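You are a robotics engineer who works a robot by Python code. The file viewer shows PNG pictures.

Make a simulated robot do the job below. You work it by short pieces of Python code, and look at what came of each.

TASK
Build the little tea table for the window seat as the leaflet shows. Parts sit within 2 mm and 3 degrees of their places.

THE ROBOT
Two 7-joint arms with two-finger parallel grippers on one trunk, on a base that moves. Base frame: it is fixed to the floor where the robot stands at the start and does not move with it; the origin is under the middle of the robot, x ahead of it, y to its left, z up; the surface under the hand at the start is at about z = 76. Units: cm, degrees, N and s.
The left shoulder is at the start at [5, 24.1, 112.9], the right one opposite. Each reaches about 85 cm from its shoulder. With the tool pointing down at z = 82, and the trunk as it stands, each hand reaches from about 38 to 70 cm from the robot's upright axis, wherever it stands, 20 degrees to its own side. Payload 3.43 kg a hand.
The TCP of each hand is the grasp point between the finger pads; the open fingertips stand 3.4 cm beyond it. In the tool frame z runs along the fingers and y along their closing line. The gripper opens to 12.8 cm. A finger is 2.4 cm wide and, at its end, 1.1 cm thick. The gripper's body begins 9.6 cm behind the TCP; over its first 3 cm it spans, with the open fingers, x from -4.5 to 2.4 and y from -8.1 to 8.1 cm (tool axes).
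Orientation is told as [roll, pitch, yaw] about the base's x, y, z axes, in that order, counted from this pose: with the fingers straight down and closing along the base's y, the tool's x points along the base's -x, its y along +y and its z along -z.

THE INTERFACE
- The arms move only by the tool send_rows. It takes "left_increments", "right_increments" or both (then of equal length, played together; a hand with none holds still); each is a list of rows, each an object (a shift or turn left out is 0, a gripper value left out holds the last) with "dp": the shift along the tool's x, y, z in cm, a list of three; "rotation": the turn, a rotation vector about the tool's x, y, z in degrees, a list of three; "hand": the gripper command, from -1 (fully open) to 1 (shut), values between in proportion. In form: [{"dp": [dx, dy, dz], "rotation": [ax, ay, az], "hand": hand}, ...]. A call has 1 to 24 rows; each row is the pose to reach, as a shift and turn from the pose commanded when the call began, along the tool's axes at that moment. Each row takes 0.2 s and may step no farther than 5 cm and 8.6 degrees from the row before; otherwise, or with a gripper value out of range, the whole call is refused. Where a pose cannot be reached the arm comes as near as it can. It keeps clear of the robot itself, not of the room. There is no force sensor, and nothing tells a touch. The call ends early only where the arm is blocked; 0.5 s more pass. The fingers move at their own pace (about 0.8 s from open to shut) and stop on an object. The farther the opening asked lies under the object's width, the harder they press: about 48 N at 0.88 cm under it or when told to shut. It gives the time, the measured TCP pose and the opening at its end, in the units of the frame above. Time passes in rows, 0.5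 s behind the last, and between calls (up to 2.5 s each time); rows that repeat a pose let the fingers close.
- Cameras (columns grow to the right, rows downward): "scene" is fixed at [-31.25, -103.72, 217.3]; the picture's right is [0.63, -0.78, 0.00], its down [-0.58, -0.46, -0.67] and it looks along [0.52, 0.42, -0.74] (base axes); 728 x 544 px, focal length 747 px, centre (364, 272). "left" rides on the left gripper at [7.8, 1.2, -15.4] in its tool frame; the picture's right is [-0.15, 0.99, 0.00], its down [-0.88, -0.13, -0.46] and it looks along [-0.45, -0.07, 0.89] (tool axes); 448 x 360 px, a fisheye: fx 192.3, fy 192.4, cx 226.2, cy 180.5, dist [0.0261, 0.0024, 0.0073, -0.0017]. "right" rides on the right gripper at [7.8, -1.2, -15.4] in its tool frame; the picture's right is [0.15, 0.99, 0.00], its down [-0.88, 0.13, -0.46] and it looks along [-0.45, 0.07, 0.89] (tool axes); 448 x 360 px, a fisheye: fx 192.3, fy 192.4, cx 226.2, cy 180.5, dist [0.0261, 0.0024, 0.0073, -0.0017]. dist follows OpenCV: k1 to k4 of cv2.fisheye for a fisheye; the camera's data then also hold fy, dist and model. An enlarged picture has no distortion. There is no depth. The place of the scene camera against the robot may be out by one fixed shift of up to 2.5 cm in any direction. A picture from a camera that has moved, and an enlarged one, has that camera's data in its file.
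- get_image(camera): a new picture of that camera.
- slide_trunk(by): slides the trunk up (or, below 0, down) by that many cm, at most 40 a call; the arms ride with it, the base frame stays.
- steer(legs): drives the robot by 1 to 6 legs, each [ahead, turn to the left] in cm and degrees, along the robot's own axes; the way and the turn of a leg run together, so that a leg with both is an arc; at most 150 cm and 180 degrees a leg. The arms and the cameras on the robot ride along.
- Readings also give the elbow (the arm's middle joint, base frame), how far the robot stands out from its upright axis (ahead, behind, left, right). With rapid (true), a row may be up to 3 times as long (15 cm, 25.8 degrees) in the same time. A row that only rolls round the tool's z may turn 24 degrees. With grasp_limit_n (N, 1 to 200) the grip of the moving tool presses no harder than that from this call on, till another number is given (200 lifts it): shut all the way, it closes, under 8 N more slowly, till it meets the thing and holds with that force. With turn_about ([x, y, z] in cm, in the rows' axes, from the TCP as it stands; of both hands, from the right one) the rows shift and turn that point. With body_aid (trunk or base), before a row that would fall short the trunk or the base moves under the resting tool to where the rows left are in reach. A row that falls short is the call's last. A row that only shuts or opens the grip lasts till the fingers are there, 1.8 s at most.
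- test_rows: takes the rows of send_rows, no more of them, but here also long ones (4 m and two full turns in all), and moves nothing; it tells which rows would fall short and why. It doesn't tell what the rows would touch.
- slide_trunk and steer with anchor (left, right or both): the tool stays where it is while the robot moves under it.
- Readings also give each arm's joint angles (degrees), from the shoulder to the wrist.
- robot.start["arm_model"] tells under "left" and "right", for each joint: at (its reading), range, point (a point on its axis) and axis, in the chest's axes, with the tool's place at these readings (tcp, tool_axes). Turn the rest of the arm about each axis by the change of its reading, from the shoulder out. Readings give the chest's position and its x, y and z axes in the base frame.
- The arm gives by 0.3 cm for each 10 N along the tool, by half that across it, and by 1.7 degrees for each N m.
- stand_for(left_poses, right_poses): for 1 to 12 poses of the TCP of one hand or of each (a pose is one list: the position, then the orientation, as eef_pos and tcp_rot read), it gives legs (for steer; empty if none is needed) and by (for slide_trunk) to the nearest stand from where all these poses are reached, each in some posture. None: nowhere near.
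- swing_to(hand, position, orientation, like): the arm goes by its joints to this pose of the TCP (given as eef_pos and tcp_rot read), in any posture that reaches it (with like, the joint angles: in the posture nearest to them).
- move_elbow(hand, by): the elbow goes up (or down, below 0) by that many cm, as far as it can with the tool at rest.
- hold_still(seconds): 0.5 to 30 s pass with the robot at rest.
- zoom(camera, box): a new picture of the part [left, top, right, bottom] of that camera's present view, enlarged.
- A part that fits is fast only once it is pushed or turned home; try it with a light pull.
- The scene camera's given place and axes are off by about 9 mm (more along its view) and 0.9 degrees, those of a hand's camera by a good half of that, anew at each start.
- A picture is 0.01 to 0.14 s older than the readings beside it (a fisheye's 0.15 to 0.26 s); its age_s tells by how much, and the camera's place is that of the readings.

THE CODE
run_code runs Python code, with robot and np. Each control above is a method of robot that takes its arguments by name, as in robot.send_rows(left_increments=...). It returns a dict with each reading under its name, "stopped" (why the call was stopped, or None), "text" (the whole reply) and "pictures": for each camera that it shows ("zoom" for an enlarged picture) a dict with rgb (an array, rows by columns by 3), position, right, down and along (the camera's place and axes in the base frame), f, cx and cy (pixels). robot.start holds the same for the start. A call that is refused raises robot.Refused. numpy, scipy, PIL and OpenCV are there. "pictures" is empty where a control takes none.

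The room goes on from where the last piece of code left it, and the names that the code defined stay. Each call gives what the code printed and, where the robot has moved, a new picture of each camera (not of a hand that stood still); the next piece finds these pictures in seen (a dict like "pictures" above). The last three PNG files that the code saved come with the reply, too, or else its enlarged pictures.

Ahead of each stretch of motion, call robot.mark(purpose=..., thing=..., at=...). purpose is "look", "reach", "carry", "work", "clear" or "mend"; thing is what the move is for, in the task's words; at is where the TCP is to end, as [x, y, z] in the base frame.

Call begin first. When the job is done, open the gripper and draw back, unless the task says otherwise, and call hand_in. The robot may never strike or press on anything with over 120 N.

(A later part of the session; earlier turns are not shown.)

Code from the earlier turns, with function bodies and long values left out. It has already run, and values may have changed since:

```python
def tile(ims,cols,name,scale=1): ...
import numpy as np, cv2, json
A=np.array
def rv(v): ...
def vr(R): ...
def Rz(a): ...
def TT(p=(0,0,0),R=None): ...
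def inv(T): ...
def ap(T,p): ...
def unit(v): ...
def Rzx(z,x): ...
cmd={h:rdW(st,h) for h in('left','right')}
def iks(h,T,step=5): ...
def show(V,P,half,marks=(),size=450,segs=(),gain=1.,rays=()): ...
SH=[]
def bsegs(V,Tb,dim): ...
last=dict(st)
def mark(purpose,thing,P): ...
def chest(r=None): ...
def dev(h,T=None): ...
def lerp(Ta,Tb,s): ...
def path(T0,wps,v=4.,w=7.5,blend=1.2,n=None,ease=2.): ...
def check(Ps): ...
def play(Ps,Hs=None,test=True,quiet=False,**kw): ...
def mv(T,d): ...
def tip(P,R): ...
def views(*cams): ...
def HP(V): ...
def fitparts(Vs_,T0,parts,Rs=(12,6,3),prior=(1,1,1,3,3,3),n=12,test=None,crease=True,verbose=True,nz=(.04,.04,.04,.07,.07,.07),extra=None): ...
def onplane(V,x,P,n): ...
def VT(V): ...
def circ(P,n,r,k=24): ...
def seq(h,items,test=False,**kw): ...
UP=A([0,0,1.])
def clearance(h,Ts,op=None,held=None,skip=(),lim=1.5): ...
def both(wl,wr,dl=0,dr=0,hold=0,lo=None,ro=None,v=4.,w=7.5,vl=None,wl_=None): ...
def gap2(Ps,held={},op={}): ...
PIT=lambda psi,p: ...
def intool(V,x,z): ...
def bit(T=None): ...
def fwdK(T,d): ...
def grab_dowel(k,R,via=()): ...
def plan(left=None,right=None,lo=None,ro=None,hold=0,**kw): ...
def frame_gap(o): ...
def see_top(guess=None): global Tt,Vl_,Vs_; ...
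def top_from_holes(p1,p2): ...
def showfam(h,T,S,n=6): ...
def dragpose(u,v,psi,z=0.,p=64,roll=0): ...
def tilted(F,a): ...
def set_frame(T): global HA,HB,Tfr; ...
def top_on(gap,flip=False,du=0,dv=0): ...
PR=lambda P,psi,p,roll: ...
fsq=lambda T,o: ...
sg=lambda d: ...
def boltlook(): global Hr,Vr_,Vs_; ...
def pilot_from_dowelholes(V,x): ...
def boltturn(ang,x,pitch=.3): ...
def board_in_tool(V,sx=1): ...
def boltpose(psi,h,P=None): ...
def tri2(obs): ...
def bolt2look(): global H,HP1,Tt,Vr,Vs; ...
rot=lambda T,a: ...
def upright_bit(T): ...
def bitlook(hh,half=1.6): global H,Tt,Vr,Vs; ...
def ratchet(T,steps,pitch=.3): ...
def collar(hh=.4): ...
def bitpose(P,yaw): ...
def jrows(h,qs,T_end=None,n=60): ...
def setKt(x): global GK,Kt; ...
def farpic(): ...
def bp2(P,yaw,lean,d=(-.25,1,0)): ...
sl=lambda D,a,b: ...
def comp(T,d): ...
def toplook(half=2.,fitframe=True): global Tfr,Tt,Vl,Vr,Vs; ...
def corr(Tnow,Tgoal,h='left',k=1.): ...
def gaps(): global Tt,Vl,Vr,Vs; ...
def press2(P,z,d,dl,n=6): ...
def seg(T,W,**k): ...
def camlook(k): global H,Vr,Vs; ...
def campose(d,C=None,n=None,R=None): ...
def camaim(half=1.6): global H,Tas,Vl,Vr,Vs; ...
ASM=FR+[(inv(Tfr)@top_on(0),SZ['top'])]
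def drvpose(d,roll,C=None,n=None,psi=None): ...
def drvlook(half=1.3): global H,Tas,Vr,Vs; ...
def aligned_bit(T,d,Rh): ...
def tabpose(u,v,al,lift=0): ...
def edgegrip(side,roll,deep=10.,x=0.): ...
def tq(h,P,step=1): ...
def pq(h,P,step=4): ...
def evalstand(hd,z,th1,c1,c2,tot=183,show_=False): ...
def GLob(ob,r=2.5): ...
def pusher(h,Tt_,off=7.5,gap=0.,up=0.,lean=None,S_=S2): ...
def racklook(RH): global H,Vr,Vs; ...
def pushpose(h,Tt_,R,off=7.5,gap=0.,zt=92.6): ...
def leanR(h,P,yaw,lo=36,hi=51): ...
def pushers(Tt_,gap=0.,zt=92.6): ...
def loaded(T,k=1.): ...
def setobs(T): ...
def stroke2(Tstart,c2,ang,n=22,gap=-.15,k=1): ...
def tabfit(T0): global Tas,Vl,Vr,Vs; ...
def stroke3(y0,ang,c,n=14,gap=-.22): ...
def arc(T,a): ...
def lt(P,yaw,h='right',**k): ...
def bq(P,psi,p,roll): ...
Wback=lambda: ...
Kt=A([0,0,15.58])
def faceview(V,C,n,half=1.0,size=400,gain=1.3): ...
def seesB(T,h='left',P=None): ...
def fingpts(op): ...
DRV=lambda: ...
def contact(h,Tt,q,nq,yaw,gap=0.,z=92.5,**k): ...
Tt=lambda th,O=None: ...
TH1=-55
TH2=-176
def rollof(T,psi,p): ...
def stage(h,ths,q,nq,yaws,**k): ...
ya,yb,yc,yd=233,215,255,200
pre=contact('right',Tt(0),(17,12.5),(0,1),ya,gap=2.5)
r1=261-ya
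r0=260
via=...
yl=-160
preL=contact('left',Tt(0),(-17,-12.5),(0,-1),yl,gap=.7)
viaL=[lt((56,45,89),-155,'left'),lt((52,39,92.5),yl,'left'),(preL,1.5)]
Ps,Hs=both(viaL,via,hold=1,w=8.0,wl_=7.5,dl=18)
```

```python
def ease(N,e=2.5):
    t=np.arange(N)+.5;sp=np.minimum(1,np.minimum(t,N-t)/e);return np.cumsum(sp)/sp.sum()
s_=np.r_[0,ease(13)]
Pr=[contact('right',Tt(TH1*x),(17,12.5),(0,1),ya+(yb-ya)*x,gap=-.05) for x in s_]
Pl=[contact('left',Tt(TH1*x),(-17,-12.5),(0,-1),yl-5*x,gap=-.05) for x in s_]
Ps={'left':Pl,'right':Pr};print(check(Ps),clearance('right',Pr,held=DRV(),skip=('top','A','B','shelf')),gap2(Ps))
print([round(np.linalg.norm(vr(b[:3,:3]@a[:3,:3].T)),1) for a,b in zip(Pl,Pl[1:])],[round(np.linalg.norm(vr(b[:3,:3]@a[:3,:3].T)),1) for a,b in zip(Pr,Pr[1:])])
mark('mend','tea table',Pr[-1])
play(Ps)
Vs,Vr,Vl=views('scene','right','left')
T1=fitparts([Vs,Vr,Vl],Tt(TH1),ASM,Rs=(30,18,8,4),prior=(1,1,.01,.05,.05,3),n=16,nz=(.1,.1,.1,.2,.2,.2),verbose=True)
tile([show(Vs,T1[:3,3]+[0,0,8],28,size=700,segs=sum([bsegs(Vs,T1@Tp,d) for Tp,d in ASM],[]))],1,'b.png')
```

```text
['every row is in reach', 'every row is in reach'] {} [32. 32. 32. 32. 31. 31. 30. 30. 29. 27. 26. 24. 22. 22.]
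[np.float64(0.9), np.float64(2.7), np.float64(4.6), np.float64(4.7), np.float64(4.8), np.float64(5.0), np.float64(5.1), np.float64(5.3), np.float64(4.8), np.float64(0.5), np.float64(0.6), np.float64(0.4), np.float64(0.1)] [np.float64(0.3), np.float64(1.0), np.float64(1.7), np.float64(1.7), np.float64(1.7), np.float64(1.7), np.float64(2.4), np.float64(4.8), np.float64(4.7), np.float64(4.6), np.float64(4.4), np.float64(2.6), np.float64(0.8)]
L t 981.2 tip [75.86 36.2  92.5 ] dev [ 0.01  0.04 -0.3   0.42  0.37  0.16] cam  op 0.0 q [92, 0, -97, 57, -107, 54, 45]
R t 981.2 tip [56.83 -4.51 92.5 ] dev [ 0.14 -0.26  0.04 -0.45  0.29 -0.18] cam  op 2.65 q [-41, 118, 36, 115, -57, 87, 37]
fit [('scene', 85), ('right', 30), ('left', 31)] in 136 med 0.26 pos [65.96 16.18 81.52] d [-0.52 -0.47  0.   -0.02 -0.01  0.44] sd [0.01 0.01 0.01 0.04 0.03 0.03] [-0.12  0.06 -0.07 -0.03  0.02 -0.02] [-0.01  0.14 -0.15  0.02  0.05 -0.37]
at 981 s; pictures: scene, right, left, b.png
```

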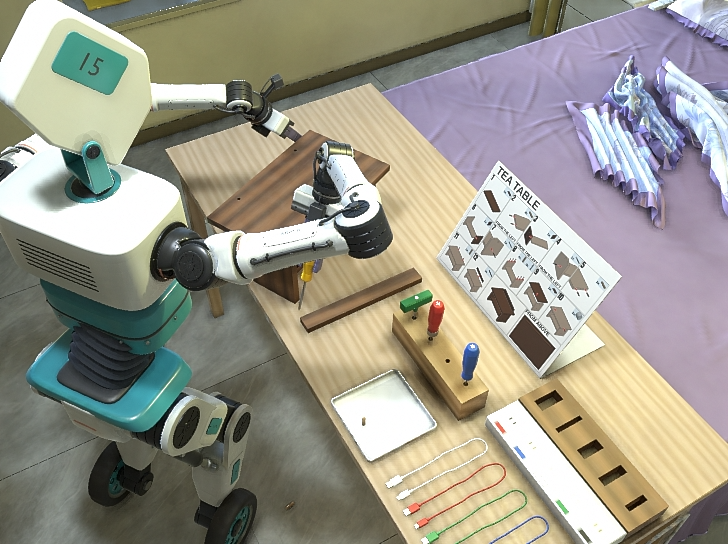

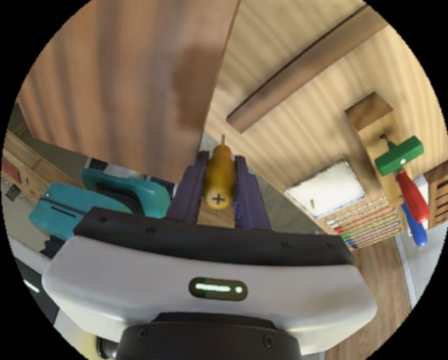

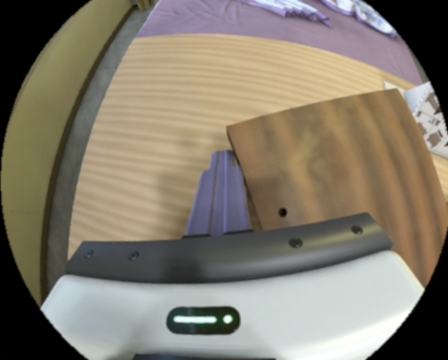

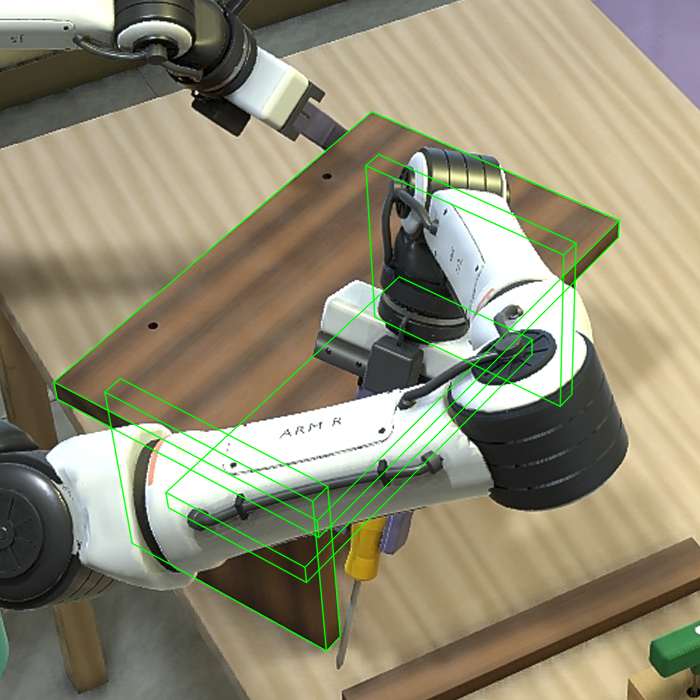

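```python
Tas=T1;setobs(Tas);R2=-122.
O0=Tas[:2,3].copy();O1=A([66.6,16.4])
Tq=lambda x:Tt(R2*x,O0+(O1-O0)*min(1,3*x))
qL,qR=(20,-9.5),(-20,9.5);yl=-165
cR=lambda x,g=-.05:contact('right',Tq(x),qR,(-1,0),yc+(yd-yc)*x,gap=g)
cL=lambda x,g=-.05:contact('left',Tq(x),qL,(1,0),yl,gap=g)
out=lambda h,q,y,z=92.8:lt([*ap(Tas,[*q,0])[:2],z],y,h)
viaR=[out('right',(14,17.5),yb),out('right',(-8,18),230),out('right',(-24,18),245),out('right',(-27.5,13),252),(cR(0,1.),2.5)]
viaL=[out('left',(-13,-17),yl),out('left',(10,-16.5),yl),out('left',(22,-16),yl),out('left',(23.5,-12),yl),(cL(0,.8),2.)]
Ps,Hs=both(viaL,viaR,hold=0,v=4.5,w=8)
print(len(Ps['right']),check(Ps),clearance('right',Ps['right'],held=DRV()),clearance('left',Ps['left']),gap2(Ps))
s_=np.r_[0,ease(22)];P2={'left':[cL(x) for x in s_],'right':[cR(x) for x in s_]}
PP={h:Ps[h]+P2[h] for h in Ps};print(check(PP),clearance('right',P2['right'],held=DRV(),skip=('top','A','B','shelf')),gap2(PP)[len(Ps['right']):])
for x,T in list(zip(s_,P2['right']))[::4]:
    setobs(Tq(x));print(round(x,2),ap(T,[0,0,3.4]).round(1),clearance('right',[T],held=DRV()),end=' | ')
setobs(Tas)
```

```text
15 ['every row is in reach', 'right hand would fall short: row 14, 15 (row 14: joint 1, 2 at its end (1 is at the shoulder); short by 1.8 cm and 3.0 degrees; another posture of the arm reaches the last pose; with body_aid the robot looks for a place from which the rows are in reach)'] {'finger/top': (0.44, 0, 15)} {'finger/top': (0.69, 0, 15)} [23. 26. 25. 23. 23. 23. 24. 25. 24. 21. 18. 17. 15. 15. 15.]
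['every row is in reach', 'right hand would fall short: row 9, 10 (row 9: joint 1, 2 at its end (1 is at the shoulder); short by 1.0 cm and 1.0 degrees; another posture of the arm reaches the last pose; with body_aid the robot looks for a place from which the rows are in reach)'] {} [15. 16. 18. 21. 24. 27. 29. 31. 32. 33. 34. 34. 35. 35. 35. 34. 33. 32. 31. 29. 27. 24. 24.]
0.0 [93.4 17.8 92.5] {'finger/top': (0.23, 0, 1)} | 0.14 [92.  10.3 92.5] {'finger/top': (-0.01, 0, 1)} | 0.35 [86.   1.2 92.5] {'finger/top': (0.04, 0, 1)} | 0.55 [77.  -5.6 92.5] {'finger/top': (-0.03, 0, 1), 'held/top': (1.07, 0, 1)} | 0.76 [66.7 -8.1 92.5] {'finger/top': (-0.03, 0, 1), 'held/top': (1.19, 0, 1)} | 0.96 [55.7 -6.4 92.5] {'finger/top': (-0.0, 0, 1)} |
at 981 s; pictures: scene
```

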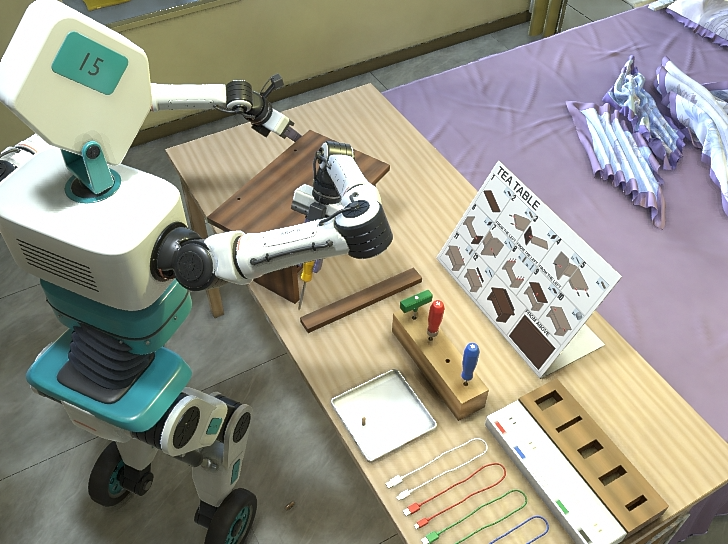

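```python
def contact(h,Tt,q,nq,yaw,gap=0.,z=92.5,tilt=0.,**k):
    P=ap(Tt,[q[0],q[1],0]);P[2]=z;nn=Tt[:3,:3]@[nq[0],nq[1],0];op=last[h+'_opening']
    R=rv(tilt*nn)@leanR(h,P+2*nn,yaw,**k);F=fingpts(op)@R.T-3.4*R[:,2]+P;m=(F[:,2]>93.2)&(F[:,2]<95.1)
    tt=np.cross(UP,nn);s=((F[m]-P)@nn);i=s.argmin();c=(F[m][s<s[i]+.25].mean(0)-P)@tt
    return tip(P+nn*(gap-s[i])-c*tt,R)
cR=lambda x,g=-.05:contact('right',Tq(x),qR,(-1,0),yc+(yd-yc)*x,gap=g,tilt=16*max(0,1-x/.4),hi=53)
T=cR(0,1.);print(T[:3,2],ap(T,[0,0,3.4]))
viaR=[out('right',(14,17.5),yb),out('right',(-8,18),230),tip([*ap(Tas,[-24,18.5,0])[:2],92.8],lerp(out('right',(-8,18),230),T,.75)[:3,:3]),mv(cR(0,3.),-4*Tas[:3,1]*-1),(T,2.5)]
Ps,Hs=both(viaL,viaR,hold=0,v=4.5,w=8)
print(len(Ps['right']),check(Ps),clearance('right',Ps['right'],held=DRV()),clearance('left',Ps['left']),gap2(Ps))
s_=np.r_[0,ease(22)];P2={'left':[cL(x) for x in s_],'right':[cR(x) for x in s_]}
PP={h:Ps[h]+P2[h] for h in Ps};print(check(PP),clearance('right',P2['right'],held=DRV(),skip=('top','A','B','shelf')),gap2(PP)[len(Ps['right']):])
for x,T in list(zip(s_,P2['right']))[::4]:
    setobs(Tq(x));print(round(x,2),ap(T,[0,0,3.4]).round(1),clearance('right',[T],held=DRV()),end=' | ')
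setobs(Tas)
```

```text
[ 0.33  0.44 -0.83] [93.49 18.58 92.49]
15 ['every row is in reach', 'right hand would fall short: row 11, 12, 13, 14, 15 (row 11: joint 1, 2 at its end (1 is at the shoulder); short by 0.6 cm and 1.0 degrees; another posture of the arm reaches the last pose; with body_aid the robot looks for a place from which the rows are in reach)'] {'finger/top': (0.4, 0, 15)} {'finger/top': (0.69, 0, 15)} [23. 26. 25. 23. 23. 23. 24. 27. 24. 21. 17. 16. 15. 15. 15.]
['every row is in reach', 'right hand would fall short: row 7, 8, 9, 10 (row 7: joint 1, 2 at its end (1 is at the shoulder); short by 0.6 cm and 1.0 degrees; another posture of the arm reaches the last pose; with body_aid the robot looks for a place from which the rows are in reach)'] {} [15. 16. 18. 21. 24. 26. 30. 32. 33. 34. 34. 34. 35. 35. 35. 34. 33. 32. 31. 29. 27. 24. 24.]
0.0 [92.5 18.1 92.5] {'finger/top': (0.09, 0, 1)} | 0.14 [91.  10.8 92.5] {'finger/top': (0.13, 0, 1)} | 0.35 [85.8  1.1 92.5] {'finger/top': (0.0, 0, 1), 'held/top': (1.37, 0, 1)} | 0.55 [77.  -5.6 92.5] {'finger/top': (-0.03, 0, 1), 'held/top': (1.07, 0, 1)} | 0.76 [66.7 -8.1 92.5] {'finger/top': (-0.03, 0, 1), 'held/top': (1.19, 0, 1)} | 0.96 [55.7 -6.4 92.5] {'finger/top': (-0.0, 0, 1)} |
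at 981 s; pictures: scene
```

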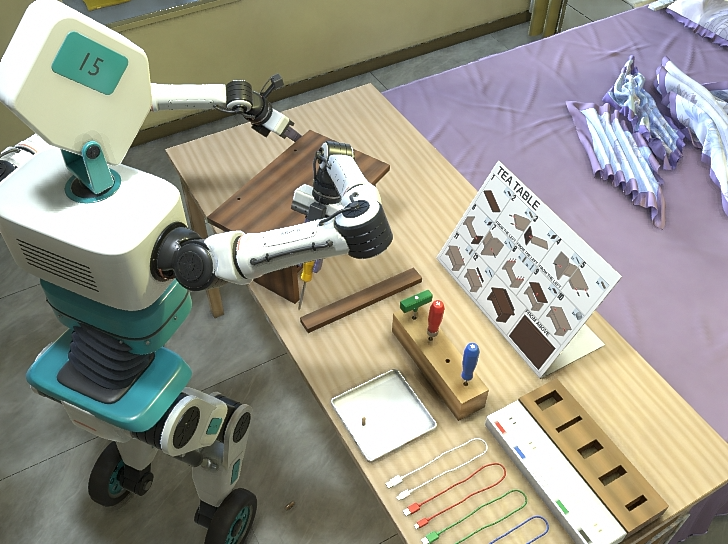

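```python
for tilt in(-20,-10,0,10,20,30):
    row=[]
    for hi in(44,48,51,54,57):
        T=contact('right',Tq(0),qR,(-1,0),yc,gap=1.5,tilt=tilt,hi=hi);Q=iks('right',inv(chest())@T);Q=Q[(Q[:,1]>90)&(Q[:,0]<0)] if len(Q) else Q
        row.append((round(Q[:,10].max()),ap(T,[0,0,-22]).round().astype(int).tolist()) if len(Q) else None)
    print(tilt,row)
```

```text
-20 [None, None, None, None, None]
-10 [None, None, None, None, None]
0 [None, None, None, None, None]
10 [None, None, None, None, None]
20 [(1, [84, 6, 111]), (1, [84, 6, 111]), None, None, None]
30 [(0, [85, 3, 109]), (0, [85, 3, 109]), None, None, None]
at 981 s; pictures: none, as the robot has not moved
```

```python
X=-16.
s_=ease(6,2)
Pr=[contact('right',Tt(X*x),(17,12.5),(0,1),yb-5*x,gap=-.05) for x in s_]
Pl=[contact('left',Tt(X*x),(-17,-12.5),(0,-1),yl,gap=-.05,tilt=-10*x) for x in s_]
print(Pl[-1][:3,2],ap(Pl[-1],[0,0,3.4]),ap(Pl[0],[0,0,3.4]),ap(Pr[0],[0,0,3.4]))
P1={'left':Pl,'right':Pr};print(check(P1),gap2(P1))
T_=Tas.copy();Tas=Tt(X);R2=-106.
for tilt in(0,10,20):
    row=[]
    for hi in(48,51,54,57):
        T=contact('right',Tq(0),qR,(-1,0),yc,gap=1.5,tilt=tilt,hi=hi);Q=iks('right',inv(chest())@T);Q=Q[(Q[:,1]>90)&(Q[:,0]<0)] if len(Q) else Q
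        row.append((round(Q[:,10].max()),ap(T,[0,0,-22]).round().astype(int).tolist()) if len(Q) else None)
    print(tilt,row)
Tas=T_
```

```text
[ 0.74  0.08 -0.67] [84.16 33.63 92.5 ] [75.55 35.64 92.5 ] [56.07 -4.9  92.5 ]
['every row is in reach', 'every row is in reach'] [22. 20. 18. 17. 15. 15.]
0 [(4, [81, 6, 114]), (1, [83, 7, 115]), None, None]
10 [(7, [82, 3, 113]), (4, [84, 4, 115]), (1, [86, 5, 116]), None]
20 [(8, [82, 0, 111]), (6, [85, 1, 113]), (4, [86, 1, 115]), None]
at 981 s; pictures: scene
```

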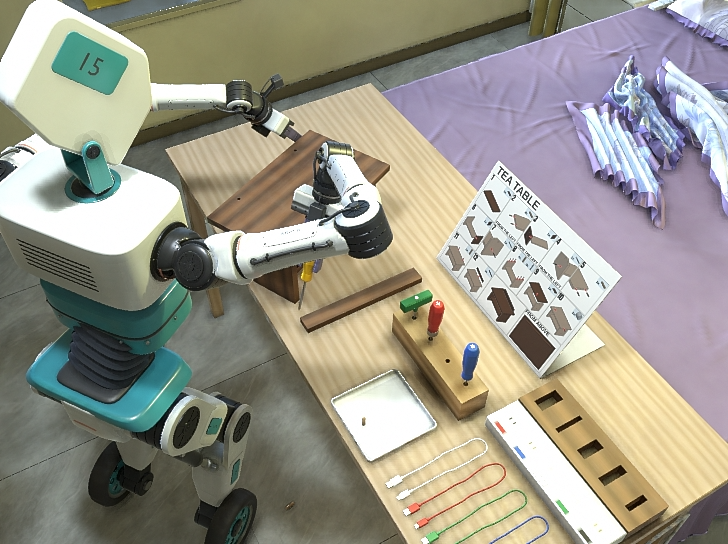

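```python
T_=Tas.copy();Tas=Tt(X);setobs(Tas);yc,yd=245,200
cR=lambda x,g=-.05:contact('right',Tq(x),qR,(-1,0),yc+(yd-yc)*x,gap=g,tilt=11*max(0,1-x/.4),hi=50.5)
T=cR(0,1.2)
viaR=[out('right',(14,17.5),yb-5),out('right',(-8,18),225),tip([*ap(Tas,[-24,18.5,0])[:2],92.8],lerp(out('right',(-8,18),225),T,.75)[:3,:3]),mv(cR(0,3.),4*Tas[:3,1]),(T,2.5)]
viaL=[mv(Pl[-1],-3*Tas[:3,1]+4*Tas[:3,0]),out('left',(10,-16.5),yl),out('left',(22,-16),yl),out('left',(23.5,-12),yl),(cL(0,1.0),2.)]
a=path(Pr[-1],viaR,v=4.5,w=8);b=path(Pl[-1],viaL,v=4.5,w=8,n=len(a));a=a+[a[-1]]*(len(b)-len(a))
Ps={'left':Pl+b,'right':Pr+a};print(len(Ps['left']),check(Ps),clearance('right',a,held=DRV()),clearance('left',b),gap2(Ps))
s_=np.r_[0,ease(20)];P2={'left':[cL(x) for x in s_],'right':[cR(x) for x in s_]};PP={h:Ps[h]+P2[h] for h in Ps};print(check(PP))
ok=all('every' in x for x in check(Ps)+check(PP))
if ok:
    mark('mend','tea table',Ps['right'][-1]);play(Ps)
    Vs,Vr,Vl=views('scene','right','left')
    Tas=fitparts([Vs,Vr,Vl],Tas,ASM,Rs=(30,18,8,4),prior=(1,1,.01,.05,.05,3),n=16,nz=(.1,.1,.1,.2,.2,.2),verbose=True)
else: Tas=T_
```

```text
21 ['every row is in reach', 'every row is in reach'] {'finger/top': (0.29, 0, 15)} {'finger/top': (0.54, 0, 15)} [22. 20. 18. 17. 15. 15. 16. 19. 20. 20. 22. 23. 25. 28. 31. 33. 31. 28. 25. 24. 24.]
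['every row is in reach', 'every row is in reach']
L t 985.9 tip [42.43 21.61 92.5 ] dev [ 0.14 -0.07 -0.35  0.41  0.42 -0.  ] cam  op 0.0 q [102, 11, -93, 109, -79, 86, 77]
R t 985.9 tip [93.09 11.32 92.49] dev [ 0.   -0.27 -0.32 -0.12  0.24 -0.05] cam  op 2.65 q [-63, 136, 40, 68, -63, 40, -14]
fit [('scene', 84), ('right', 36), ('left', 21)] in 115 med 0.45 pos [65.23 15.98 81.51] d [-0.73 -0.2  -0.01 -0.02 -0.03  1.  ] sd [0.01 0.01 0.01 0.03 0.03 0.04] [-0.4  -0.55 -0.43  0.41 -0.79  0.04] [-0.06  0.15 -0.17 -0.06  0.   -0.17]
at 986 s; pictures: scene, right, left
```

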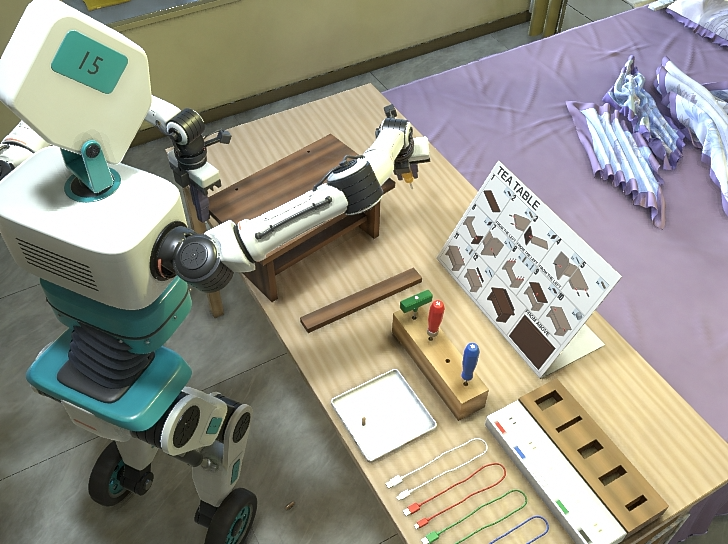

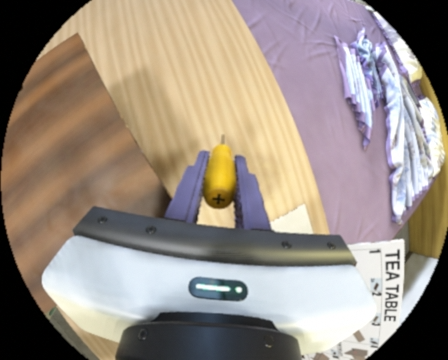

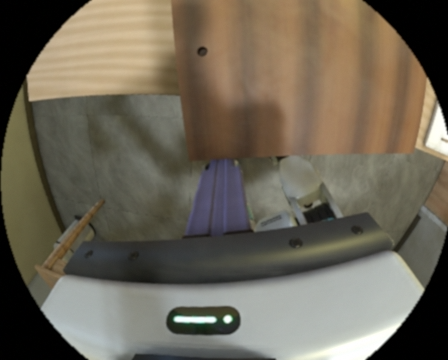

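```python
O0=Tas[:2,3].copy();O1=A([66.8,16.2])
s_=np.r_[0,ease(20)];P2={'left':[cL(x) for x in s_],'right':[cR(x) for x in s_]}
print(check(P2),clearance('right',P2['right'],held=DRV(),skip=('top','A','B','shelf')),gap2(P2))
mark('mend','tea table',P2['right'][-1]);play(P2)
Vs,Vr,Vl=views('scene','right','left')
Tas=fitparts([Vs,Vr,Vl],Tq(1),ASM,Rs=(30,18,8,4),prior=(1,1,.01,.05,.05,3),n=16,nz=(.1,.1,.1,.2,.2,.2),verbose=True);setobs(Tas)
tile([show(Vs,Tas[:3,3]+[0,0,8],28,size=700,segs=sum([bsegs(Vs,Tas@Tp,d) for Tp,d in ASM],[]))],1,'b.png')
```

```text
['every row is in reach', 'every row is in reach'] {} [24. 24. 26. 29. 31. 32. 33. 34. 35. 34. 35. 35. 35. 34. 33. 32. 31. 29. 27. 25. 25.]
L t 990.7 tip [80.6  36.92 92.5 ] dev [-0.05  0.42 -0.28  0.19  0.18  0.29] cam  op 0.0 q [89, -14, -92, 27, -100, 52, 25]
R t 990.7 tip [54.22 -5.97 92.5 ] dev [ 0.08 -0.07 -0.01 -0.01  0.36 -0.33] cam  op 2.65 q [-31, 127, 17, 116, -45, 80, 43]
fit [('scene', 63), ('right', 3), ('left', 8)] in 33 med 2.49 pos [66.86 16.18 81.52] d [ 0.06 -0.02  0.   -0.05 -0.02 -0.18] sd [0.01 0.02 0.01 0.05 0.05 0.04] [ 0.06 -0.09  0.02  0.01  0.02  0.06] [ 0.18 -0.03  0.25  0.43  0.33  0.1 ]
at 991 s; pictures: scene, right, left, b.png
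```

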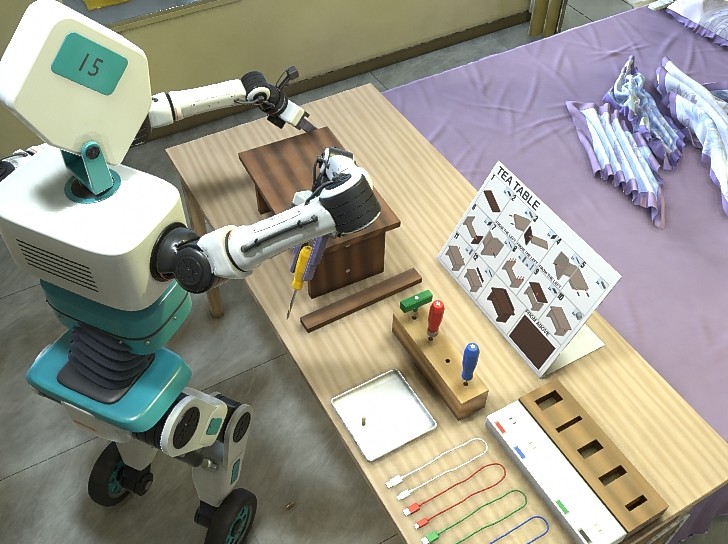

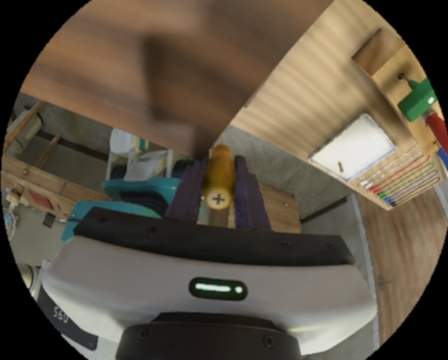

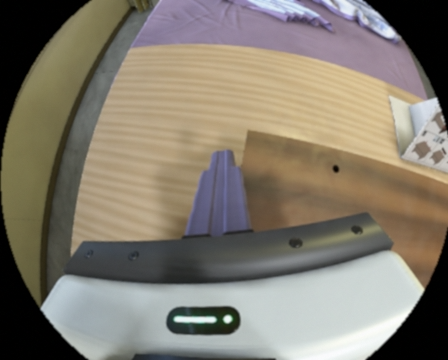

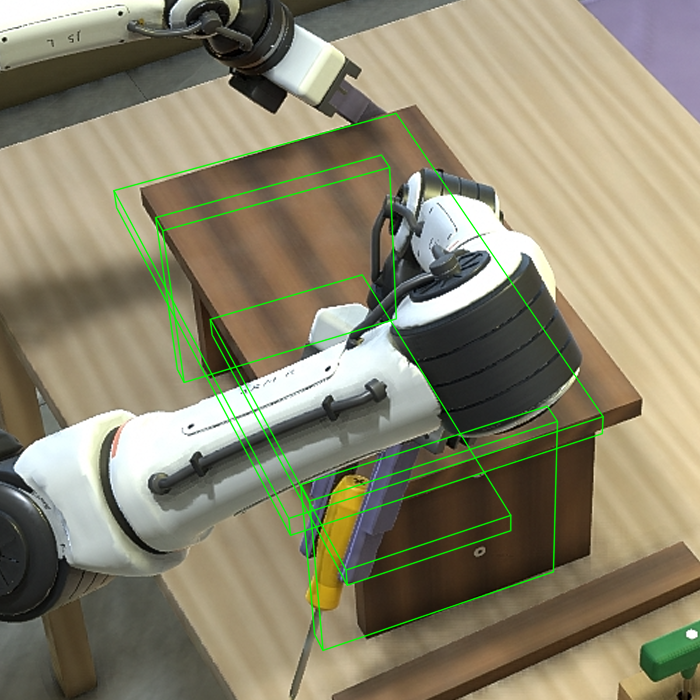

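```python
Tas=fitparts([Vs,Vr,Vl],TT(Tas[:3,3]+[2.6,0,0],Rz(1.5)@Tas[:3,:3]),ASM,Rs=(40,25,12,6,3),prior=(1,1,.01,.05,.05,3),n=16,nz=(.1,.1,.1,.2,.2,.2),verbose=True);setobs(Tas)
CB=ap(Tas,[-17.45,0,9.4]);nB=-Tas[:3,0];psiB=np.degrees(np.arctan2(-nB[1],-nB[0]));print(CB,psiB,ap(inv(Tas),ap(cmd['left'],[0,0,3.4])))
H=HP(Vr);B=bit(H)
tile([show(Vs,Tas[:3,3]+[0,0,8],28,size=600,segs=sum([bsegs(Vs,Tas@Tp,d) for Tp,d in ASM],[])),show(Vs,ap(B,[0,0,-1]),2,size=600,gain=1.3,segs=circ(ap(B,[0,0,-.9]),B[:3,2],.3),marks=[B[:3,3]])],2,'b.png')
print(rollof(cmd['right'],psiB,90))
```

```text
fit [('scene', 104), ('right', 17), ('left', 29)] in 135 med 0.32 pos [69.66 15.91 81.52] d [ 0.2  -0.27  0.   -0.04  0.02  0.8 ] sd [0.01 0.01 0.01 0.02 0.03 0.02] [-0.17  0.03 -0.07 -0.08 -0.07  0.02] [-0.03  0.16 -0.03  0.17  0.19 -0.22]
[68.76 -1.51 90.94] 87.02218609152702 [21.53 -9.83 11.01]
66.9542435296587
at 991 s; pictures: b.png
```

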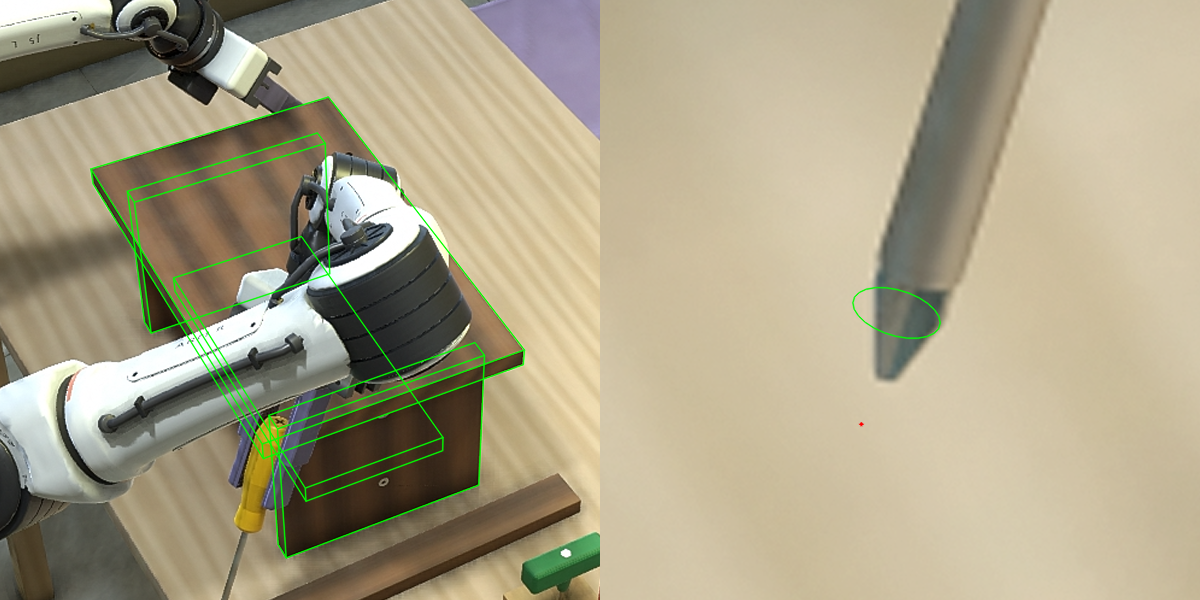

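```python
X=-9.
print(ap(inv(Tas),ap(cmd['right'],[0,0,3.4])))
cR=lambda x,g=-.05:contact('right',Tt(X*x),(-20,9.5),(-1,0),195,gap=g)
cL=lambda x,g=-.05:contact('left',Tt(X*x),(20,-8),(1,0),yl,gap=g,tilt=-7*x-3)
print(cL(0)[:3,2],ap(cL(0),[0,0,3.4]),cL(1)[:3,2],ap(cL(1),[0,0,3.4]))
a=path(cmd['right'],[mv(cmd['right'],1.2*nB),cR(0,1.),cR(0,.2)],v=2.5,ease=1);b=path(cmd['left'],[cL(0,.3)],n=len(a),ease=1)
s_=ease(4,1.5);Ps={'left':b+[cL(x) for x in s_],'right':a+[cR(x) for x in s_]}
print(len(a),check(Ps),clearance('right',a,held=DRV()),clearance('left',b))
T_=Tas.copy();Tas=Tt(X);setobs(Tas);CB=ap(Tas,[-17.45,0,9.4]);nB=-Tas[:3,0];psiB=np.degrees(np.arctan2(-nB[1],-nB[0]));print(CB,psiB)
for roll in(86,):print(clearance('right',[drvpose(d,roll+k) for d in(4,2,0,-1) for k in(0,20)],held=DRV(),lim=3))
Tas=T_;setobs(Tas)
```

```text
[-22.66  14.29  10.95]
[ 0.65  0.09 -0.75] [81.87 37.71 92.5 ] [ 0.74  0.05 -0.67] [85.19 35.98 92.5 ]
4 ["left hand would fall short: row 6, 7, 8 (row 6: the arm would meet the robot's body; short by 0.7 cm and 1.0 degrees; no clear posture reaches the last pose from here; it does with the base 10.0 cm ahead and 0.0 to the left; with body_aid the robot looks for a place from which the rows are in reach)", 'every row is in reach'] {'finger/top': (0.24, 3, 4)} {'finger/top': (-0.13, 1, 4)}
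[66.05 -1.15 90.94] 78.02218609152702
{'cam/drivers': (1.56, 7, 8), 'held/B': (-0.8, 6, 8), 'held/top': (2.07, 4, 8)}
at 991 s; pictures: scene
```

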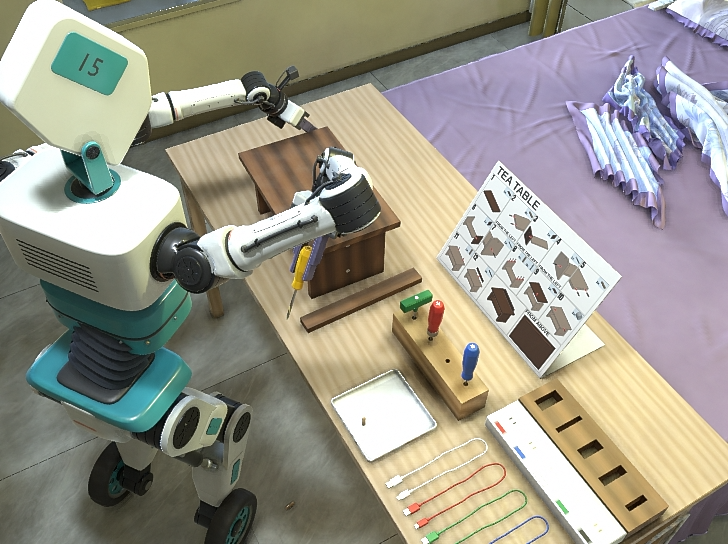

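```python
X=-11.
cR=lambda x,g=-.05:contact('right',Tt(X*x),(-20,10.3),(-1,0),195,gap=g-.25*x)
cL=lambda x,g=-.05:contact('left',Tt(X*x),(20,-3.5),(1,0),yl,gap=g-.35*x,tilt=-4*x)
print(cL(0)[:3,2],ap(cL(0),[0,0,3.4]),cL(1)[:3,2],ap(cL(1),[0,0,3.4]))
a=path(cmd['right'],[mv(cmd['right'],1.2*nB),cR(0,1.),cR(0,.2)],v=2.5,ease=1);b=path(cmd['left'],[mv(cmd['left'],-.9*nB+[-.5,0,0]),cL(0,.3)],n=len(a),ease=1)
s_=ease(5,1.5);Ps={'left':b+[cL(x) for x in s_],'right':a+[cR(x) for x in s_]}
print(len(a),check(Ps),clearance('right',a,held=DRV()),clearance('left',b))
mark('mend','tea table',Ps['right'][-1]);play(Ps)
Vs,Vr,Vl=views('scene','right','left')
Tas=fitparts([Vs,Vr,Vl],Tt(X+1),ASM,Rs=(40,25,12,6,3),prior=(1,1,.01,.05,.05,3),n=16,nz=(.1,.1,.1,.2,.2,.2),verbose=True);setobs(Tas)
CB=ap(Tas,[-17.45,0,9.4]);nB=-Tas[:3,0];psiB=np.degrees(np.arctan2(-nB[1],-nB[0]));print(CB,psiB,ap(inv(Tas),ap(cmd['left'],[0,0,3.4])))
tile([show(Vs,Tas[:3,3]+[0,0,8],28,size=600,segs=sum([bsegs(Vs,Tas@Tp,d) for Tp,d in ASM],[]))],1,'b.png')
```

```text
[ 0.61  0.1  -0.78] [76.69 37.36 92.5 ] [ 0.67  0.07 -0.74] [81.03 36.31 92.5 ]
3 ['every row is in reach', 'every row is in reach'] {'finger/top': (0.26, 2, 3)} {'finger/top': (-0.07, 2, 3)}
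L t 992.7 tip [81.03 36.31 92.5 ] dev [ 0.1   0.44 -0.01  0.15  0.22  0.29] cam  op 0.0 q [89, -10, -93, 35, -103, 48, 32]
R t 992.7 tip [53.23 -3.98 92.5 ] dev [ 0.19 -0.26  0.03 -0.09  0.07 -0.35] cam  op 2.65 q [-34, 133, 20, 116, -42, 77, 51]
fit [('scene', 113), ('right', 18), ('left', 29)] in 140 med 0.34 pos [69.55 16.24 81.52] d [-0.12  0.33  0.   -0.02 -0.02  1.3 ] sd [0.01 0.01 0.01 0.02 0.03 0.02] [-0.13  0.14 -0.04 -0.02 -0.03 -0.04] [-0.09  0.13 -0.08 -0.28  0.11 -0.23]
[66.02 -0.83 90.95] 78.32188736391079 [21.96 -7.18 11.  ]
at 993 s; pictures: scene, right, left, b.png
```

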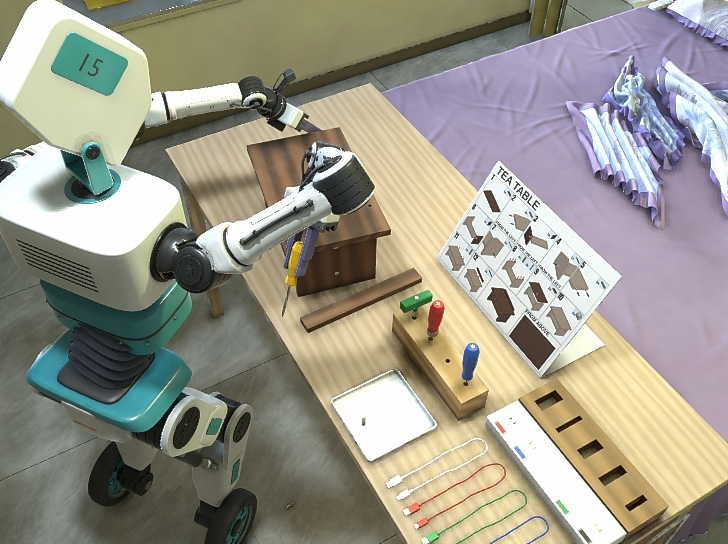

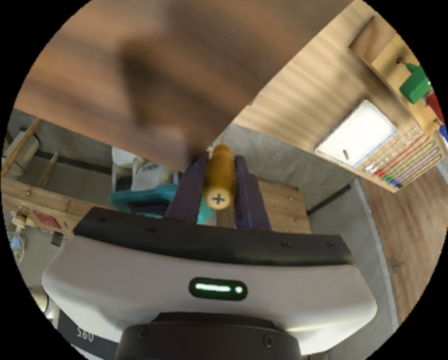

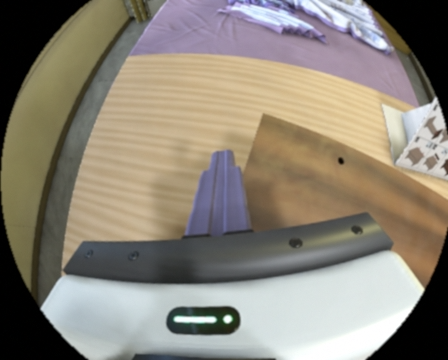

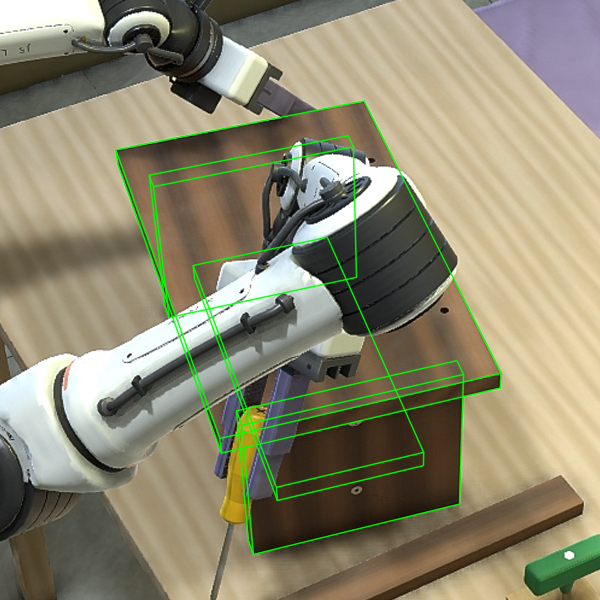

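```python
via=[mv(cmd['right'],2*nB),bq((57,-10,81.5),psiB,78,68),bq((62,-8,84),psiB,50,76),bq((64.3,-6.5,88),psiB,20,83),drvpose(3.6,86),(drvpose(1.6,86),1.2)]
P=path(cmd['right'],via,w=8);print(len(P),tq('right',P),clearance('right',P[1:],held=DRV(),lim=2.5));pq('right',P,3)
print(tq('right',P+[drvpose(-1.5,86),drvpose(-1.5,110)]))
assert 'every' in tq('right',P)
mark('mend','cam',drvpose(-.3,86))
play({'right':P+[P[-1]]*2})
C,n,ims=drvlook(1.3);tile(ims,2,'b.png')
```

```text
19 every row is in reach {'finger/top': (1.71, 0, 18), 'cam/drivers': (2.38, 17, 18), 'held/B': (1.6, 17, 18), 'held/top': (2.08, 17, 18)}
[[-33, 131, 20, 118, -44, 78, 52], [8, 121, -13, 133, -58, 70, 51], [45, 133, -56, 137, -57, 53, 29], [68, 135, -86, 124, -40, 54, 1], [83, 133, -109, 108, -19, 62, -24], [105, 129, -135, 93, -5, 74, -37], [109, 128, -139, 93, -3, 72, -39]]
every row is in reach
R t 997.0 tip [ 63.31 -14.34  90.99] dev [-0.22 -0.11 -0.1  -0.44  0.29 -0.12] cam  op 2.65 q [111, 129, -140, 93, -6, 73, -37]
t 997.0 cam [65.99 -0.84 90.95] in bit frame [ 0.07 -0.05  1.88] dev [-0.22 -0.11 -0.1  -0.44  0.29 -0.12] op 2.65 q [ 111.  129. -140.   93.   -6.   73.  -37.]
at 997 s; pictures: scene, right, b.png
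```

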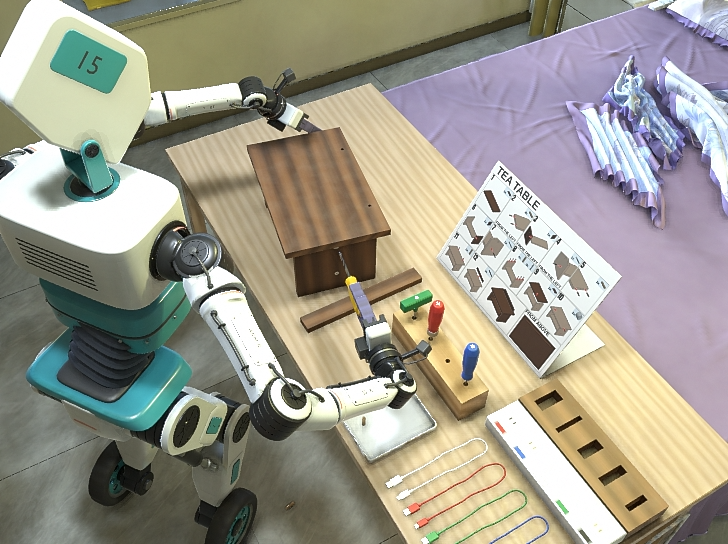

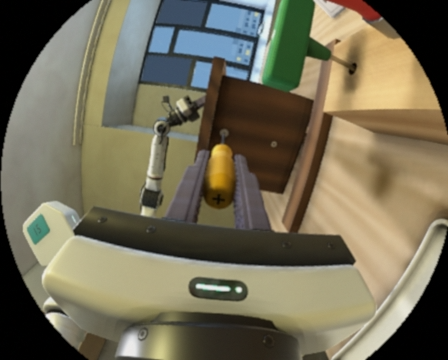

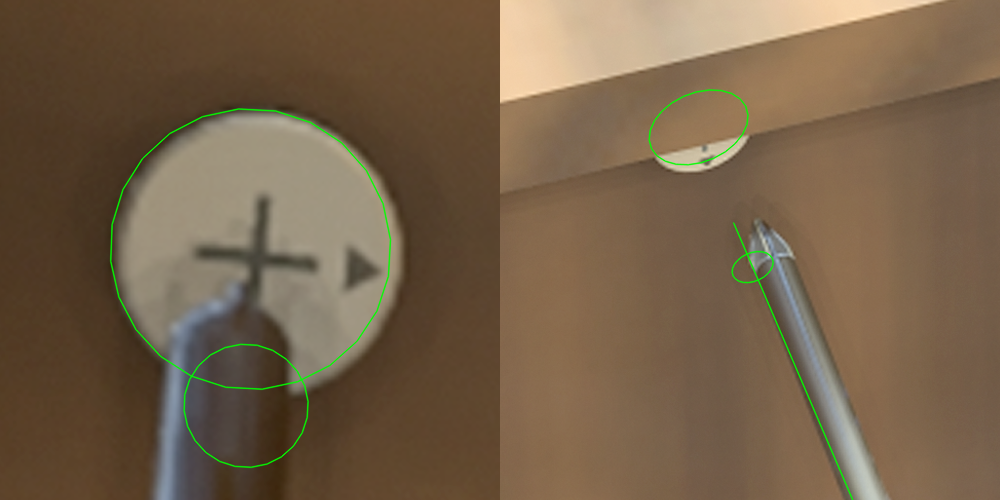

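```python
xh,xs,xc=SH[0](240,297),SH[1](258,221),SH[0](258,258);xb=SH[0](229,352)
def tri(obs):
    M=np.zeros((3,3));b=np.zeros(3)
    for V,x in obs:
        T=VT(V);d=unit(T[:3,:3]@[*x,1]);Q=np.eye(3)-np.outer(d,d);M+=Q;b+=Q@T[:3,3]
    P=np.linalg.solve(M,b);return P,[round(float(np.linalg.norm(np.cross(P-VT(V)[:3,3],unit(VT(V)[:3,:3]@[*x,1])))),3) for V,x in obs]
Pt,r_=tri([(Vr,xh),(Vs,xs)]);print(Pt,r_,'in tool',ap(inv(H),Pt),'old',Kt)
print('by base',intool(Vr,xb,14.68),intool(Vr,xh,15.58))
Cc=onplane(Vr,xc,C+.1*n,n);print(Cc,C)
ims=[show(Vr,Pt,.8,size=500,gain=1.6),show(Vr,ap(H,[0,0,1]),5,size=500,gain=1.3)]
tile(ims,2,'b.png')
```

```text
[65.83 -2.91 91.02] [0.009, 0.009] in tool [ 0.32  0.06 15.4 ] old [-0.01  0.15 15.58]
by base [ 0.23  0.03 14.68] [ 0.28  0.06 15.58]
[65.97 -0.94 90.9 ] [65.99 -0.84 90.95]
at 997 s; pictures: b.png
```

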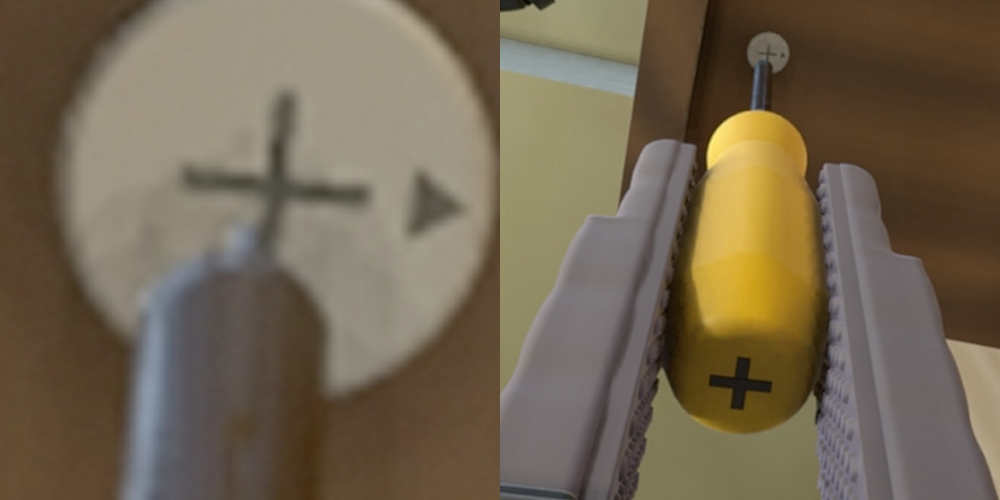

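```python
Kt=A([.29,.05,15.48]);Ktop=A([-.13,-.02,-3.62]);GK=TT(Kt,Rzx(Kt-Ktop,[1,0,0]))
B=bit(H);d=Cc+.3*n-B[:3,3];print(d)
T=mv(cmd['right'],d);seq('right',[(T,3,None),(None,2,None)],quiet=True)
C,n,ims=drvlook(1.1);tile(ims,2,'b.png')
```

```text
[ 0.09  1.59 -0.12]
t 998.1 cam [65.99 -0.85 90.96] in bit frame [-0.08 -0.    0.36] dev [-0.09 -0.05 -0.02 -0.36  0.17 -0.11] op 2.65 q [ 112.  129. -141.   95.   -6.   70.  -37.]
at 998 s; pictures: scene, right, b.png
```

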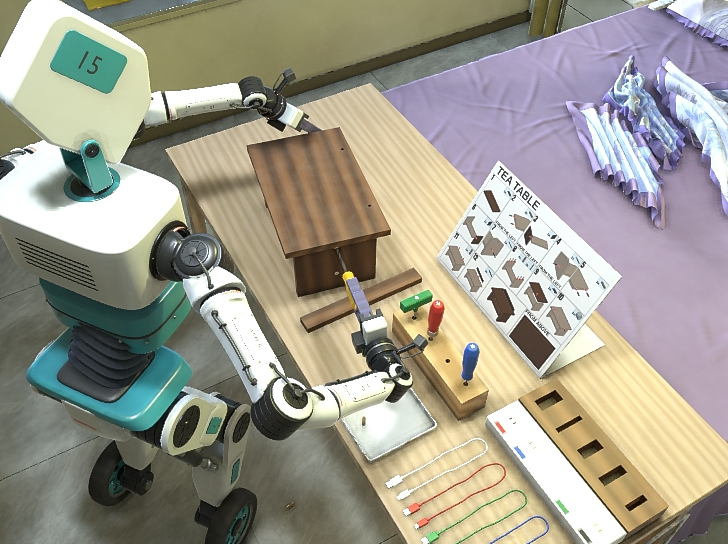

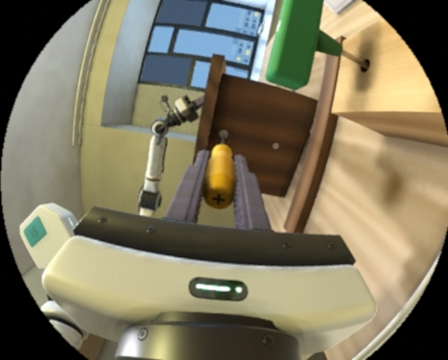

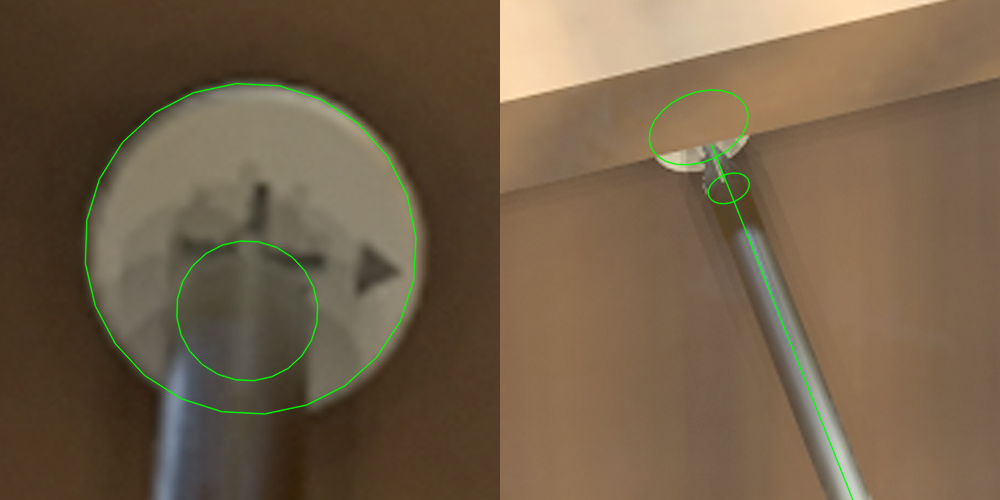

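```python
B=bit(H);Cc=onplane(Vr,SH[0](254,253),C+.1*n,n);e=ap(inv(B),Cc);print(e)
T0=mv(cmd['right'],bit()[:3,:3]@[.8*e[0],.8*e[1],0]);P=[T0]+[fwdK(T0,e[2]+x) for x in(0,.4,.9,1.4,1.6,1.6)]
mark('mend','cam',P[-1]);play({'right':P},quiet=True)
C,n,ims=drvlook(1.1);print(dev('right',H), (bit(H)[:3,3]-C)@n,dev('left'))
tile(ims,2,'b.png')
```

```text
[-0.06  0.02  0.26]
t 999.8 cam [66.09 -0.58 90.97] in bit frame [-0.07 -0.01 -0.77] dev [-0.13 -0.98 -0.23  0.36  0.23 -0.06] op 2.65 q [ 113.  128. -143.   96.   -6.   68.  -38.]
[-0.01 -0.73 -0.01  0.15  0.11  0.22] -0.7708322312306056 [ 0.23  0.58 -0.02  0.39 -0.01  0.73]
at 1000 s; pictures: scene, right, b.png
```

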